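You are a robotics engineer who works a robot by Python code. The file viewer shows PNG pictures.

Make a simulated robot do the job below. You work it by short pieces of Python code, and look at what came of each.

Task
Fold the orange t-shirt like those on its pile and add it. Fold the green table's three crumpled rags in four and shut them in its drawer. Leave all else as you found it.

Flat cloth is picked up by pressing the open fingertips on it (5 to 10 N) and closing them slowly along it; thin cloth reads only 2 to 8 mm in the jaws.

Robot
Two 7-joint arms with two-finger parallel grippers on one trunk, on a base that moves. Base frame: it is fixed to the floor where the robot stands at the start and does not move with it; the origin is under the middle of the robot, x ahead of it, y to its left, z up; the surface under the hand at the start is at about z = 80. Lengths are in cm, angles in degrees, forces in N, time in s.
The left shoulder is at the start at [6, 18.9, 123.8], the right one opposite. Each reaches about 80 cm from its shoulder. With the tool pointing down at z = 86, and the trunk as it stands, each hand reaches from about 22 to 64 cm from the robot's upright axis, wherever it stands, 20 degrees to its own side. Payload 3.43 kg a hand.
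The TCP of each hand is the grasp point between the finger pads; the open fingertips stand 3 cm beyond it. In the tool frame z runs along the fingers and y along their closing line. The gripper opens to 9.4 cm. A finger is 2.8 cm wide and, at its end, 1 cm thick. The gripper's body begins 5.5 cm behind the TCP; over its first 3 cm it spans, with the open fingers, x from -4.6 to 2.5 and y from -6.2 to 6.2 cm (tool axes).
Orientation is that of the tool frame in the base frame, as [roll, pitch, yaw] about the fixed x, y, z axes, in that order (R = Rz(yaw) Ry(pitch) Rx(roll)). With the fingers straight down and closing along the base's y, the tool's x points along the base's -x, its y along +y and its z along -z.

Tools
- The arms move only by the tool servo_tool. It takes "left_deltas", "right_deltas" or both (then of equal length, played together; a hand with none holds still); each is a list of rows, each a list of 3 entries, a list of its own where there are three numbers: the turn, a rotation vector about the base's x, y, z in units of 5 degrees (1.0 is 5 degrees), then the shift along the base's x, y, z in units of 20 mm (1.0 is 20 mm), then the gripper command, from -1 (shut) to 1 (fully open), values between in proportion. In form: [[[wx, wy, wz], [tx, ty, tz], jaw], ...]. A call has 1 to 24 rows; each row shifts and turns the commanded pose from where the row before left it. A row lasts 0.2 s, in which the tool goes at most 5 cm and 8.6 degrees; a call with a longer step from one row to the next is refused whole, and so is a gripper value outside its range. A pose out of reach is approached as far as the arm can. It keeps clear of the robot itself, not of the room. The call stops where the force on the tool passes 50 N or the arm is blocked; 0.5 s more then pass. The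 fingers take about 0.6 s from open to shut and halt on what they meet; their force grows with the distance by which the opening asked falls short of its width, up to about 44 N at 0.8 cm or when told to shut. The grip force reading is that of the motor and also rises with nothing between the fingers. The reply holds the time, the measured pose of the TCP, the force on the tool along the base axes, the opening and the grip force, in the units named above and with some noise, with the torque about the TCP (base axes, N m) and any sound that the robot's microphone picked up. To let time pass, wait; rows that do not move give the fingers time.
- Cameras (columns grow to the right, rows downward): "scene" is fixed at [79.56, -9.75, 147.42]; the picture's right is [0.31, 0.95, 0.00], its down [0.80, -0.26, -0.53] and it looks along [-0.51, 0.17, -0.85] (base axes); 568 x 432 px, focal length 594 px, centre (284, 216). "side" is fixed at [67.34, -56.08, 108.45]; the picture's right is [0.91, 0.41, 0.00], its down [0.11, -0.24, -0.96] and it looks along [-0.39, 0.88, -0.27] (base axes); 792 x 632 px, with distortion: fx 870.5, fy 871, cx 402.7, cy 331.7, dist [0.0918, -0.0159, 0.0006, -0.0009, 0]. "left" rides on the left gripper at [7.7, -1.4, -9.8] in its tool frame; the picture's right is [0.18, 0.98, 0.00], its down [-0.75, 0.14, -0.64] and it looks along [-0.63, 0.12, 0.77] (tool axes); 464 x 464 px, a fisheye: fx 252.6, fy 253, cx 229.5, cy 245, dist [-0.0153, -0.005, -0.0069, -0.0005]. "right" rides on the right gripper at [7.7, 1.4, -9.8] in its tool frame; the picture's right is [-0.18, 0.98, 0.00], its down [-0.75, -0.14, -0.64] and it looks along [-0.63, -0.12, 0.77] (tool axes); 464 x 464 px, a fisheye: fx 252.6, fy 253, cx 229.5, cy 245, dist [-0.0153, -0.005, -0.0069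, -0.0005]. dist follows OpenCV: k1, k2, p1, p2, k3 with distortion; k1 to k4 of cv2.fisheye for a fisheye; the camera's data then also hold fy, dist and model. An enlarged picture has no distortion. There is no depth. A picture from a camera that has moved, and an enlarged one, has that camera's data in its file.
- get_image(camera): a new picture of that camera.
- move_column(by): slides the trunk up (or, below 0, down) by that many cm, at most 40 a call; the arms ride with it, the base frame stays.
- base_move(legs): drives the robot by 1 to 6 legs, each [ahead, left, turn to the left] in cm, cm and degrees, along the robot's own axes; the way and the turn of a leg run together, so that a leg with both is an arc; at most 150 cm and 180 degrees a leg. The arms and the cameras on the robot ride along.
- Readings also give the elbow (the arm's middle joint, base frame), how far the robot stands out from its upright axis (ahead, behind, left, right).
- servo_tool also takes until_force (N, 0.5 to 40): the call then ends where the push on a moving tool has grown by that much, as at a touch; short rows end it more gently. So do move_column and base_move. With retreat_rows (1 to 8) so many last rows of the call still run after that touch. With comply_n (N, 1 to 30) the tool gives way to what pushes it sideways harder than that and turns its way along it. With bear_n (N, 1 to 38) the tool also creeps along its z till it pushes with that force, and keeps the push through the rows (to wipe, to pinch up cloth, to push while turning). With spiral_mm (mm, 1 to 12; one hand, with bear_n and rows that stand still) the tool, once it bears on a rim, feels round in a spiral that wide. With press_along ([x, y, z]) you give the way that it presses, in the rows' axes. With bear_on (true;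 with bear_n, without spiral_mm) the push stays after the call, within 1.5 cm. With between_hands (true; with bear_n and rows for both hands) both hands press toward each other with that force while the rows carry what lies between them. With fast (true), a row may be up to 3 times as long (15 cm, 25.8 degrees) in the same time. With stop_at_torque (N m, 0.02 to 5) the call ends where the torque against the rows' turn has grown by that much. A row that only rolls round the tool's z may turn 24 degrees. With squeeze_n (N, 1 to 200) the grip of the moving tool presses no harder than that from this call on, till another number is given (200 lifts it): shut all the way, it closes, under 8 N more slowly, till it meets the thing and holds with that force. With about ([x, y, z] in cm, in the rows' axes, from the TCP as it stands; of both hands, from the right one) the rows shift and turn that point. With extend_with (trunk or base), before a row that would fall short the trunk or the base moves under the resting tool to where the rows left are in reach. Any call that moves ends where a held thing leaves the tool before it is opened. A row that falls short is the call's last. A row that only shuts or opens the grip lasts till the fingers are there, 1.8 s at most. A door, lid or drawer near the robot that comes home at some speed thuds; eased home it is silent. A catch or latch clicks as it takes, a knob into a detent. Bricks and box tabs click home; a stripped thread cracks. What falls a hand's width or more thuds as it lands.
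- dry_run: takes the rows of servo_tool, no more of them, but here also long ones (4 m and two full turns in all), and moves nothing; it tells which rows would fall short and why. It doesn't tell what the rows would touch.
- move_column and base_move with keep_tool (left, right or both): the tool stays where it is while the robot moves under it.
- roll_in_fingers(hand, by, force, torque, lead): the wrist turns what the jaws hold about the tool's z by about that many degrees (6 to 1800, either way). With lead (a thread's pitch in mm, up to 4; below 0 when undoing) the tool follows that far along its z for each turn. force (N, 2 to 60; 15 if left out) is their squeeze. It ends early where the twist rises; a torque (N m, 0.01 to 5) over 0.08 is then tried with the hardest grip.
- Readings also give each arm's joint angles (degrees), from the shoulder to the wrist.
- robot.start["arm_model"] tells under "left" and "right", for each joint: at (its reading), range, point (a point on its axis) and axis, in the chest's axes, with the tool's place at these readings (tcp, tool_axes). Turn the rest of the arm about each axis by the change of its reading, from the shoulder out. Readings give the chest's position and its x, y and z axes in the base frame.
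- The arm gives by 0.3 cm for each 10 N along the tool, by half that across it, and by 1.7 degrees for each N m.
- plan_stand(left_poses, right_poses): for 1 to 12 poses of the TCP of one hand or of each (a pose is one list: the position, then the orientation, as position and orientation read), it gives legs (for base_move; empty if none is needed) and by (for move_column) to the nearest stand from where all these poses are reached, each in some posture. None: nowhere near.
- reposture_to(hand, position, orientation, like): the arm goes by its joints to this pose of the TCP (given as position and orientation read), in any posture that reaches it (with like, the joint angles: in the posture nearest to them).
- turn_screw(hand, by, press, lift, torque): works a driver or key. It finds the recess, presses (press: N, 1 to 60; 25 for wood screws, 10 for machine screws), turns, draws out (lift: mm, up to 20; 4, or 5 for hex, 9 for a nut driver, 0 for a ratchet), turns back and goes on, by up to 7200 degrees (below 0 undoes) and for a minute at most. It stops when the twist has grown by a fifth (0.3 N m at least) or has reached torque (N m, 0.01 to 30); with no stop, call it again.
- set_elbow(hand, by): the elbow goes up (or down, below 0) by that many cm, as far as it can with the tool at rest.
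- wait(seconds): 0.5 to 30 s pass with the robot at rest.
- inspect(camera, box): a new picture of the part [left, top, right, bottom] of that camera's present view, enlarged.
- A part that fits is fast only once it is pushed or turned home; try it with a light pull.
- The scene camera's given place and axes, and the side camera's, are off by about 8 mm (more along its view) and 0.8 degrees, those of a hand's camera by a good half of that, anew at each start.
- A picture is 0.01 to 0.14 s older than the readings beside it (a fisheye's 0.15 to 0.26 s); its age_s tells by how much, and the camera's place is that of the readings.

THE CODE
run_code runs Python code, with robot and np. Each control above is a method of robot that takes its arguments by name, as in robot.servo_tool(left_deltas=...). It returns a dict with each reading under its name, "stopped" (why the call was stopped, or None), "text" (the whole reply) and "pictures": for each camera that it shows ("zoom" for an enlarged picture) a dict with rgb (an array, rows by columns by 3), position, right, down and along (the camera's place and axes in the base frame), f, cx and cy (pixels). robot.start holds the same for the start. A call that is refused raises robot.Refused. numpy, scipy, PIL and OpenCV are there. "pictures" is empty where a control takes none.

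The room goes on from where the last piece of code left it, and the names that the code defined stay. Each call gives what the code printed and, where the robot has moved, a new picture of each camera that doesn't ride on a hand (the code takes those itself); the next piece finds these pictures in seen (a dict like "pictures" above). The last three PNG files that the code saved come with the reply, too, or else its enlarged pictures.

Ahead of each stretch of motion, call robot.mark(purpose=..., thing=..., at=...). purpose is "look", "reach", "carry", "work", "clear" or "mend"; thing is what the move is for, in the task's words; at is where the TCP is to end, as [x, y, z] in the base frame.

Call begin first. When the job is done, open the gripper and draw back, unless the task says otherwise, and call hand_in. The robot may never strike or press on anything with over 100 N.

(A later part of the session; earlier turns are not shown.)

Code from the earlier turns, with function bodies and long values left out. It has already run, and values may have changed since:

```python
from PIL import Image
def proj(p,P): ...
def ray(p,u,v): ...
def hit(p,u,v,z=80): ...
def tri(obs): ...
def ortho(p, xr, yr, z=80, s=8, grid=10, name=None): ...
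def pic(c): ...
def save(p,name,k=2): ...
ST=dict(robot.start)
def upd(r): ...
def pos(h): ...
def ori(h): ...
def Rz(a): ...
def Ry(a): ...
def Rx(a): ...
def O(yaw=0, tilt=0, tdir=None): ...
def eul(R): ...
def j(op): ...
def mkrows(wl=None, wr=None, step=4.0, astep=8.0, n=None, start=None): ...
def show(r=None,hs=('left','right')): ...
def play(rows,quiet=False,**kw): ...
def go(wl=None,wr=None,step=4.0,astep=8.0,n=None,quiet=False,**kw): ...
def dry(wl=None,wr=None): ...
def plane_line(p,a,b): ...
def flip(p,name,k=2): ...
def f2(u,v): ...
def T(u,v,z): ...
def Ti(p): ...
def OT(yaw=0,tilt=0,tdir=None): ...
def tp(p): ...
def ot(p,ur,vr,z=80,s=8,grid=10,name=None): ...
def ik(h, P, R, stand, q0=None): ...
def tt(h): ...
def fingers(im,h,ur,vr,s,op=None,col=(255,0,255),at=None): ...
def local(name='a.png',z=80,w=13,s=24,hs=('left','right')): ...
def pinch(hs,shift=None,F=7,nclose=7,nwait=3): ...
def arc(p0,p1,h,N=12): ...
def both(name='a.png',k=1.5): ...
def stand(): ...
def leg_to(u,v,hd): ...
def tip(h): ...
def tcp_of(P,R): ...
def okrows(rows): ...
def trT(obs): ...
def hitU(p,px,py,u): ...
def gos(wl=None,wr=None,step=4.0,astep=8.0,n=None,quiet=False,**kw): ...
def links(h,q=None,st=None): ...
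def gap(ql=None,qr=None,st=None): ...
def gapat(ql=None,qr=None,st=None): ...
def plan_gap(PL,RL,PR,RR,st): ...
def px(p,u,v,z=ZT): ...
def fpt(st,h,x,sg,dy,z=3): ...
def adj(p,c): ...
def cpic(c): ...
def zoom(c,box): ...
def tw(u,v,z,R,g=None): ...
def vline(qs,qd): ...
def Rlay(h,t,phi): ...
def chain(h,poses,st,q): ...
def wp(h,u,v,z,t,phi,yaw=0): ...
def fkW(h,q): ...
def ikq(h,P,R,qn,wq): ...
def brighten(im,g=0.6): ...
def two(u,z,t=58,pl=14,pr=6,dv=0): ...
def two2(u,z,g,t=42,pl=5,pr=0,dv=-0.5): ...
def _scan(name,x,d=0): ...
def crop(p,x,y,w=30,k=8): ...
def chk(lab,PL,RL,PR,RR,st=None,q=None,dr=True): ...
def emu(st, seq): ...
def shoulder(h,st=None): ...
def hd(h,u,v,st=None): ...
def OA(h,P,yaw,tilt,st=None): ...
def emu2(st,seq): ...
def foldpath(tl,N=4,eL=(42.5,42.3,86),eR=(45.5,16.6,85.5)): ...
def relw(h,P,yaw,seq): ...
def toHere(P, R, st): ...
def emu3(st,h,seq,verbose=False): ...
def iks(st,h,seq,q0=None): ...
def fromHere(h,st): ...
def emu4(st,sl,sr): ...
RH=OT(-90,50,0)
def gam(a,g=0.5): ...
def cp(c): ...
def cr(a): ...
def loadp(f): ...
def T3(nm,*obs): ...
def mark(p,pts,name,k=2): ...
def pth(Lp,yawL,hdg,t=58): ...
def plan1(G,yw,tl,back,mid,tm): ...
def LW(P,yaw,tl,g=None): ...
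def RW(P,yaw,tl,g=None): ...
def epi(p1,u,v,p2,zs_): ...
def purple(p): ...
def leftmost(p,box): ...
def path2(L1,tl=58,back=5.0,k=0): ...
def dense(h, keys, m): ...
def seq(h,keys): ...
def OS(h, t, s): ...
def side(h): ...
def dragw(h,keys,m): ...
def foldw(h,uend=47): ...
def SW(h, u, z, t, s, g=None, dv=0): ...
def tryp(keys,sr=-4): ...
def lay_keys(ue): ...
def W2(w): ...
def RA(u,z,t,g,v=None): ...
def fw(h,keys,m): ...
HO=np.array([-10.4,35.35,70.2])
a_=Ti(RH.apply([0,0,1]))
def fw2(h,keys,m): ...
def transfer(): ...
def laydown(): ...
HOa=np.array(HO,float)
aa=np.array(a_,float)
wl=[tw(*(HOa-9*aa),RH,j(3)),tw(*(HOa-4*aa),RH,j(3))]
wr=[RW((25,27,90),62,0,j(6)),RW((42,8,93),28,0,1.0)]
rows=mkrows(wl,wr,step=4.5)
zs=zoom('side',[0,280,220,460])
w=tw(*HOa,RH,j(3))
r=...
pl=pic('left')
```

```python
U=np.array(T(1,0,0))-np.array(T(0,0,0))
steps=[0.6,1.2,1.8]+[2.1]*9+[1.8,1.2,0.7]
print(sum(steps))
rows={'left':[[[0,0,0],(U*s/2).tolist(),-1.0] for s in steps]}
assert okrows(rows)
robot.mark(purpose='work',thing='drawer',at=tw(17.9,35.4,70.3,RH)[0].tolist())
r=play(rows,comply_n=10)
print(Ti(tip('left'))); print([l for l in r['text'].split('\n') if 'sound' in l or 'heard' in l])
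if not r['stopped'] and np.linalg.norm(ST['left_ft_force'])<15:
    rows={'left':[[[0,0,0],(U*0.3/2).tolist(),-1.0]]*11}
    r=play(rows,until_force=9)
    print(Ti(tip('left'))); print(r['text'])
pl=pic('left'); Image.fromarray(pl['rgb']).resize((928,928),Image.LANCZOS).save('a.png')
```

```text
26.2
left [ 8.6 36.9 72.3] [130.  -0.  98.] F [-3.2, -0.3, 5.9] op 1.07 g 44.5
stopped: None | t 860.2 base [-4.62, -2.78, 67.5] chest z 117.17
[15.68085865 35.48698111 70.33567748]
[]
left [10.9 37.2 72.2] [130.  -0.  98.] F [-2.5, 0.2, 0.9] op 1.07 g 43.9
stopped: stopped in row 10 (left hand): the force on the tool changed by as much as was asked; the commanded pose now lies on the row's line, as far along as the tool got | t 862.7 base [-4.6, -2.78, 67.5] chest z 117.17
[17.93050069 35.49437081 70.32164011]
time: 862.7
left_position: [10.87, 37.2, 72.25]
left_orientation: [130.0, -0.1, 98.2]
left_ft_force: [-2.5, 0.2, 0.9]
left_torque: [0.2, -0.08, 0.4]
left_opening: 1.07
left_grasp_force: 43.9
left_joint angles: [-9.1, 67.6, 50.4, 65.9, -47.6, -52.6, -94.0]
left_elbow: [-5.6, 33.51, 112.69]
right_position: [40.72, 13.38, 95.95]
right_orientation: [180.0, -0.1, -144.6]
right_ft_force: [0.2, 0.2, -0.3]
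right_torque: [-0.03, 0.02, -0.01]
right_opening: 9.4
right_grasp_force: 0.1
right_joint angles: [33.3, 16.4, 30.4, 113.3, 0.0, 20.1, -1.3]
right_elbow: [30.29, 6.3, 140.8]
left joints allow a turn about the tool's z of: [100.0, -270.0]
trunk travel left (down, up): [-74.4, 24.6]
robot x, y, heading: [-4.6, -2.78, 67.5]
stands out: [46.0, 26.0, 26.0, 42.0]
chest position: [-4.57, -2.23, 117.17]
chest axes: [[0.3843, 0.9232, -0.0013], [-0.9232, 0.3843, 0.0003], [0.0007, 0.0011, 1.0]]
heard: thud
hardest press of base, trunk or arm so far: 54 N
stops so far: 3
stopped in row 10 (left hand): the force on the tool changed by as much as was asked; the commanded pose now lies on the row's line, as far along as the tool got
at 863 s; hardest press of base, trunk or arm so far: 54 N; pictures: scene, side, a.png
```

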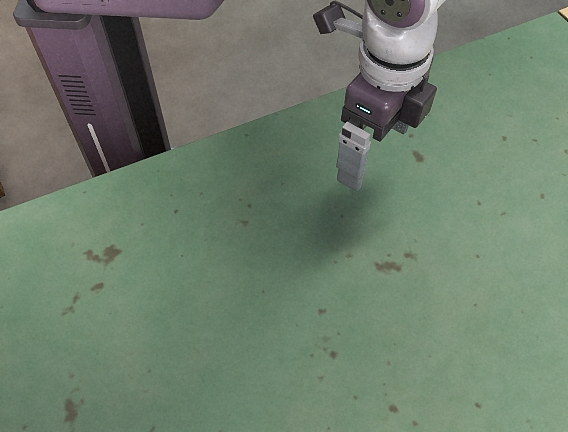

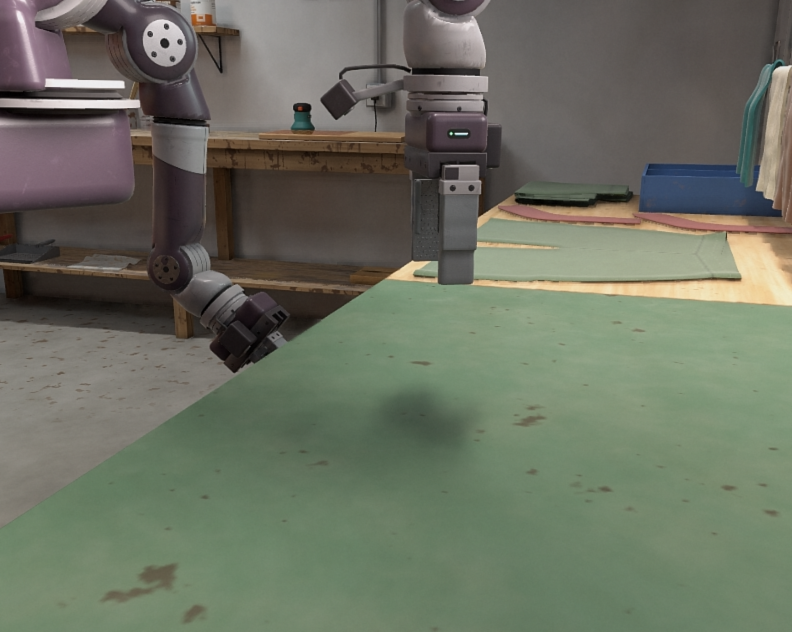

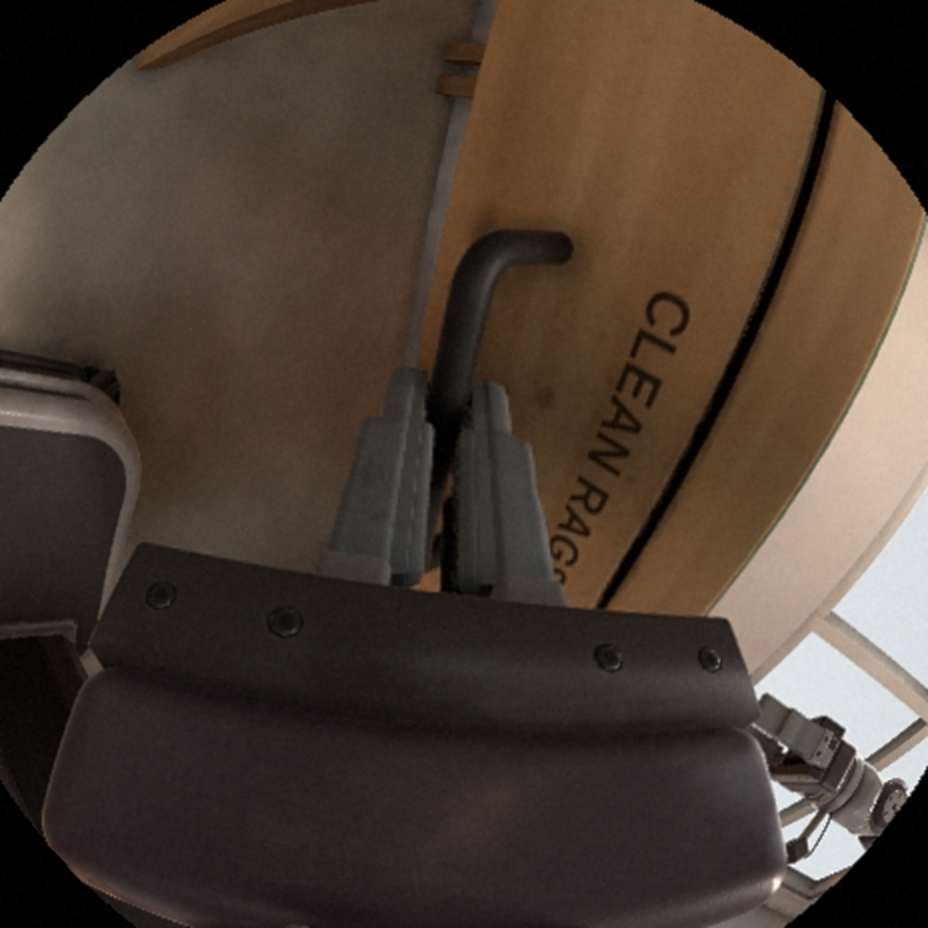

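```python
P=Ti(tip('left'))
W=[tw(*P,RH,j(2.8)),tw(*(P-3*aa),RH,j(3)),tw(*(P-9*aa),RH,j(5)),tw(3,36,86,RH,1.0)]
robot.mark(purpose='clear',thing='drawer',at=W[-1][0].tolist())
r=gos(W,None,step=3.5,n=[2,2,2,4])
print([l for l in r['text'].split('\n') if 'heard' in l])
pl=pic('left'); Image.fromarray(pl['rgb']).resize((928,928),Image.LANCZOS).save('a.png')
pr=pic('right'); Image.fromarray(pr['rgb']).resize((928,928),Image.LANCZOS).save('b.png')
```

```text
left [-4.  35.7 87.8] [130.  -0.  97.] F [-0.5, -1.0, -1.1] op 9.4 g 0.0
stopped: None | t 865.2 base [-4.61, -2.78, 67.5] chest z 117.17
[]
at 865 s; hardest press of base, trunk or arm so far: 54 N; pictures: scene, side, a.png, b.png
```

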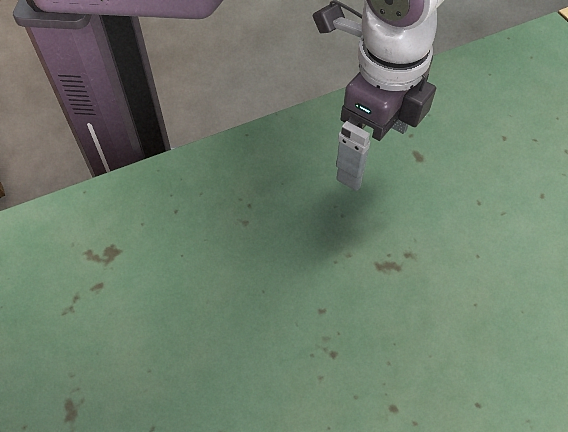

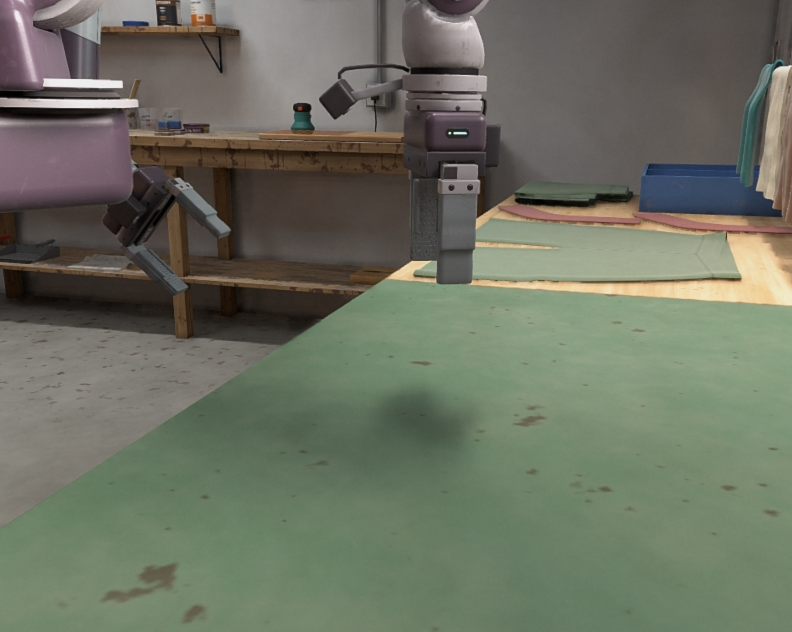

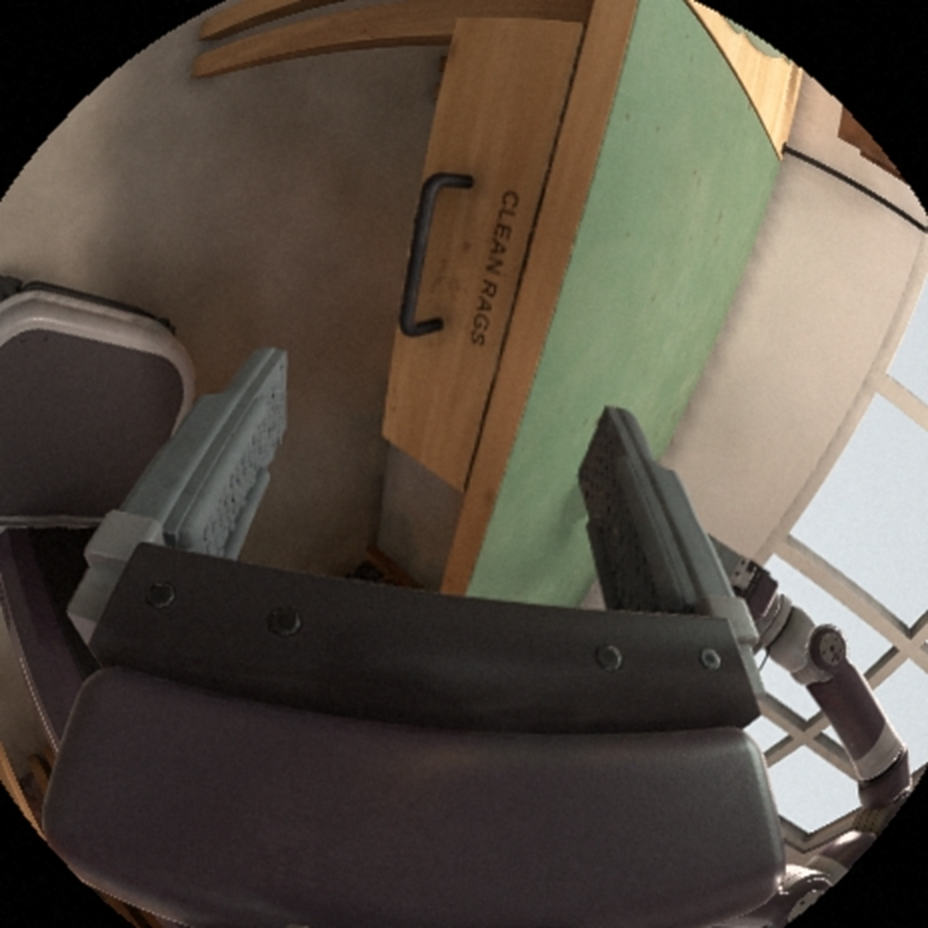

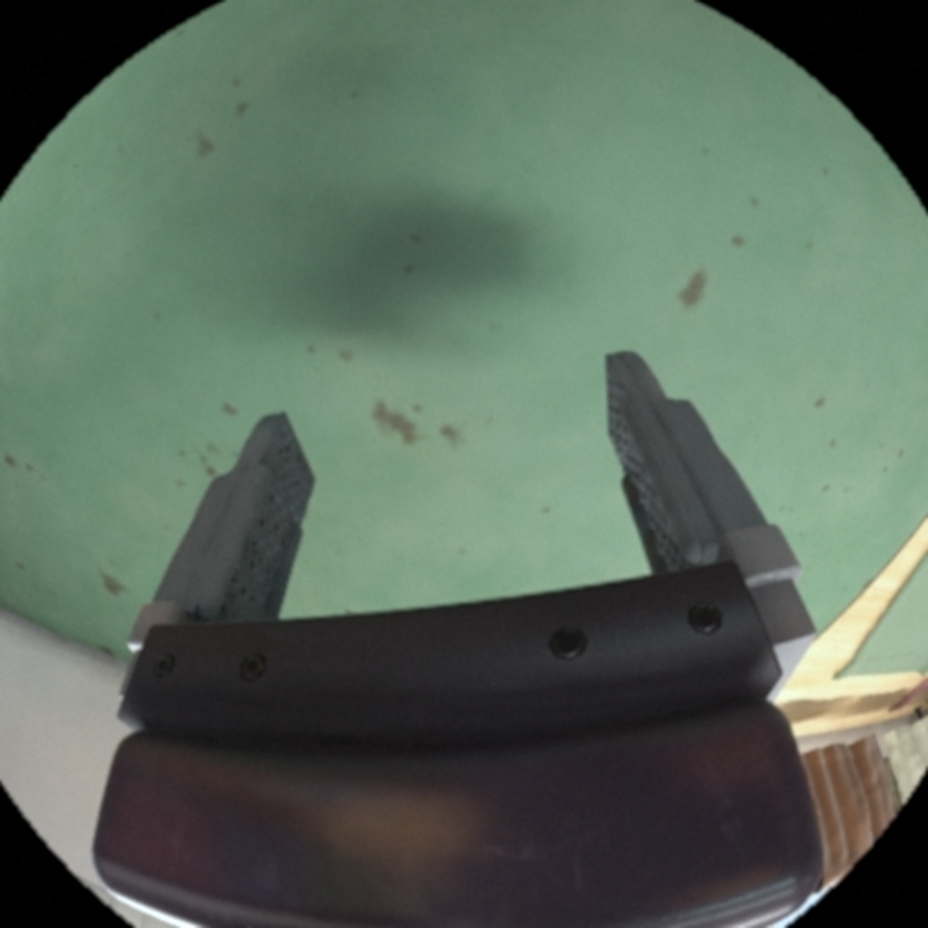

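```python
for c in('left','right','scene','side'):
    p=pic(c); print(c,[np.round(np.array(proj(p,T(*q)),float),0) for q in ((66,-68,85),(52,-50,85),(81,-50,85))])
z=robot.inspect(camera='left',box=[170,0,330,260])['pictures']['zoom']['rgb']
Image.fromarray(z).rotate(105,resample=Image.BICUBIC,expand=True).resize((900,760)).save('a.png')
z=robot.inspect(camera='side',box=[380,150,792,330])['pictures']['zoom']['rgb']; Image.fromarray(z).save('b.png')
s0=robot.start['pictures']['side']['rgb'] if 'pictures' in robot.start and 'side' in robot.start['pictures'] else None
if s0 is not None: Image.fromarray(np.hstack([s0,pic('side')['rgb']])).save('c.png')
```

```text
left [array([270., 344.,   1.]), array([265., 345.,   1.]), array([297., 307.,   1.])]
right [array([-74., 218.,   0.]), array([-67., 178.,   0.]), array([-37., 277.,   1.])]
scene [array([-322.,  744.,    1.]), array([-104.,  469.,    1.]), array([-59., 846.,   1.])]
side [array([-18962126., -86891064.,         0.]), array([2.73e+02, 1.12e+03, 1.00e+00]), array([2005., 1671.,    0.])]
at 865 s; hardest press of base, trunk or arm so far: 54 N; pictures: a.png, b.png, c.png
```

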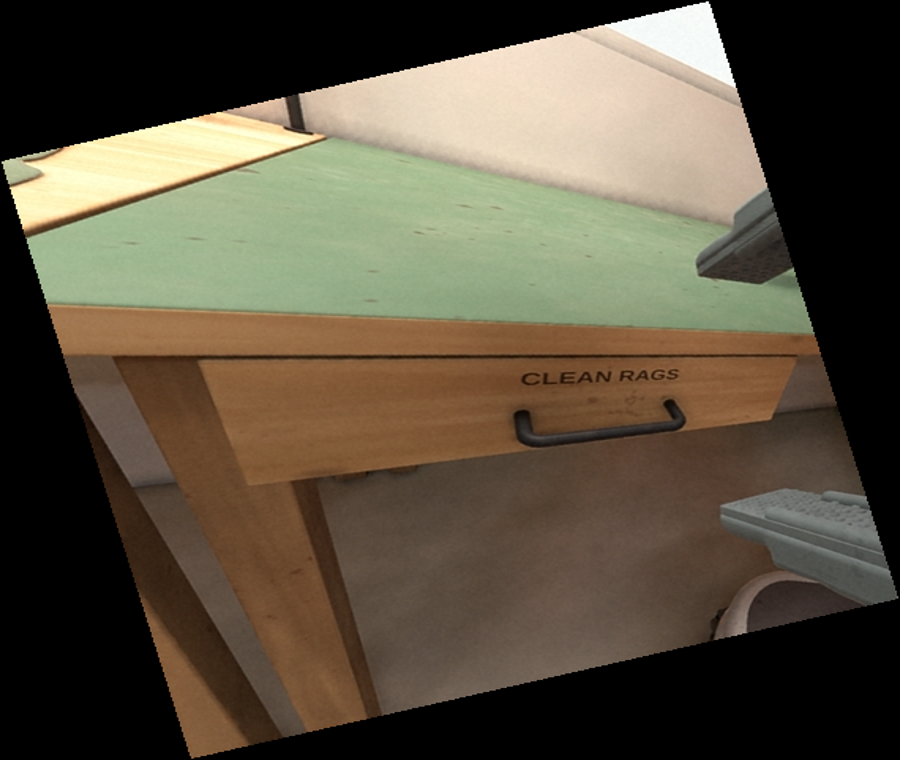

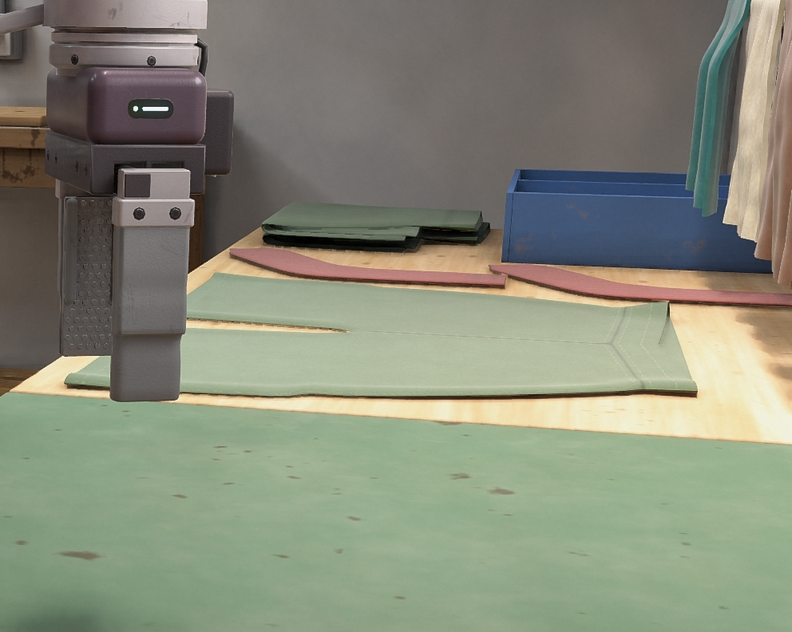

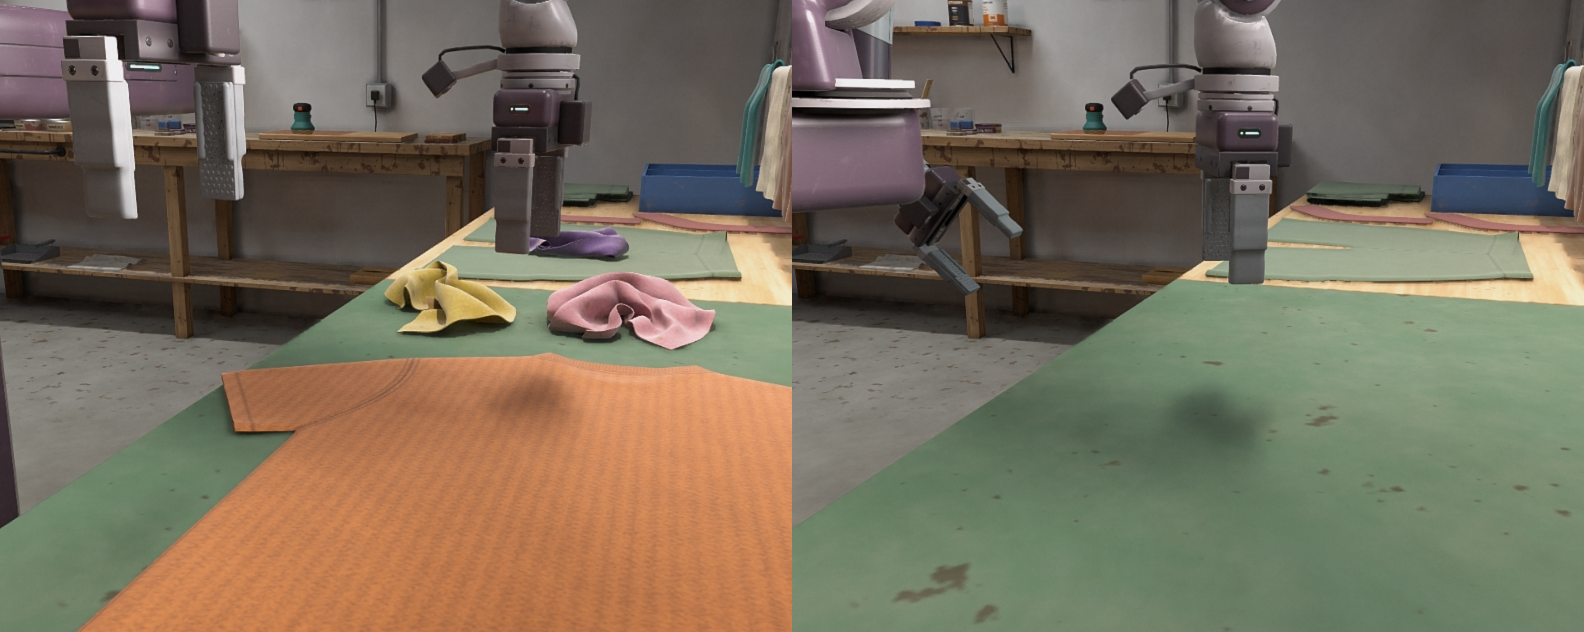

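Request:
hand_in()

```text
Handed in.
```

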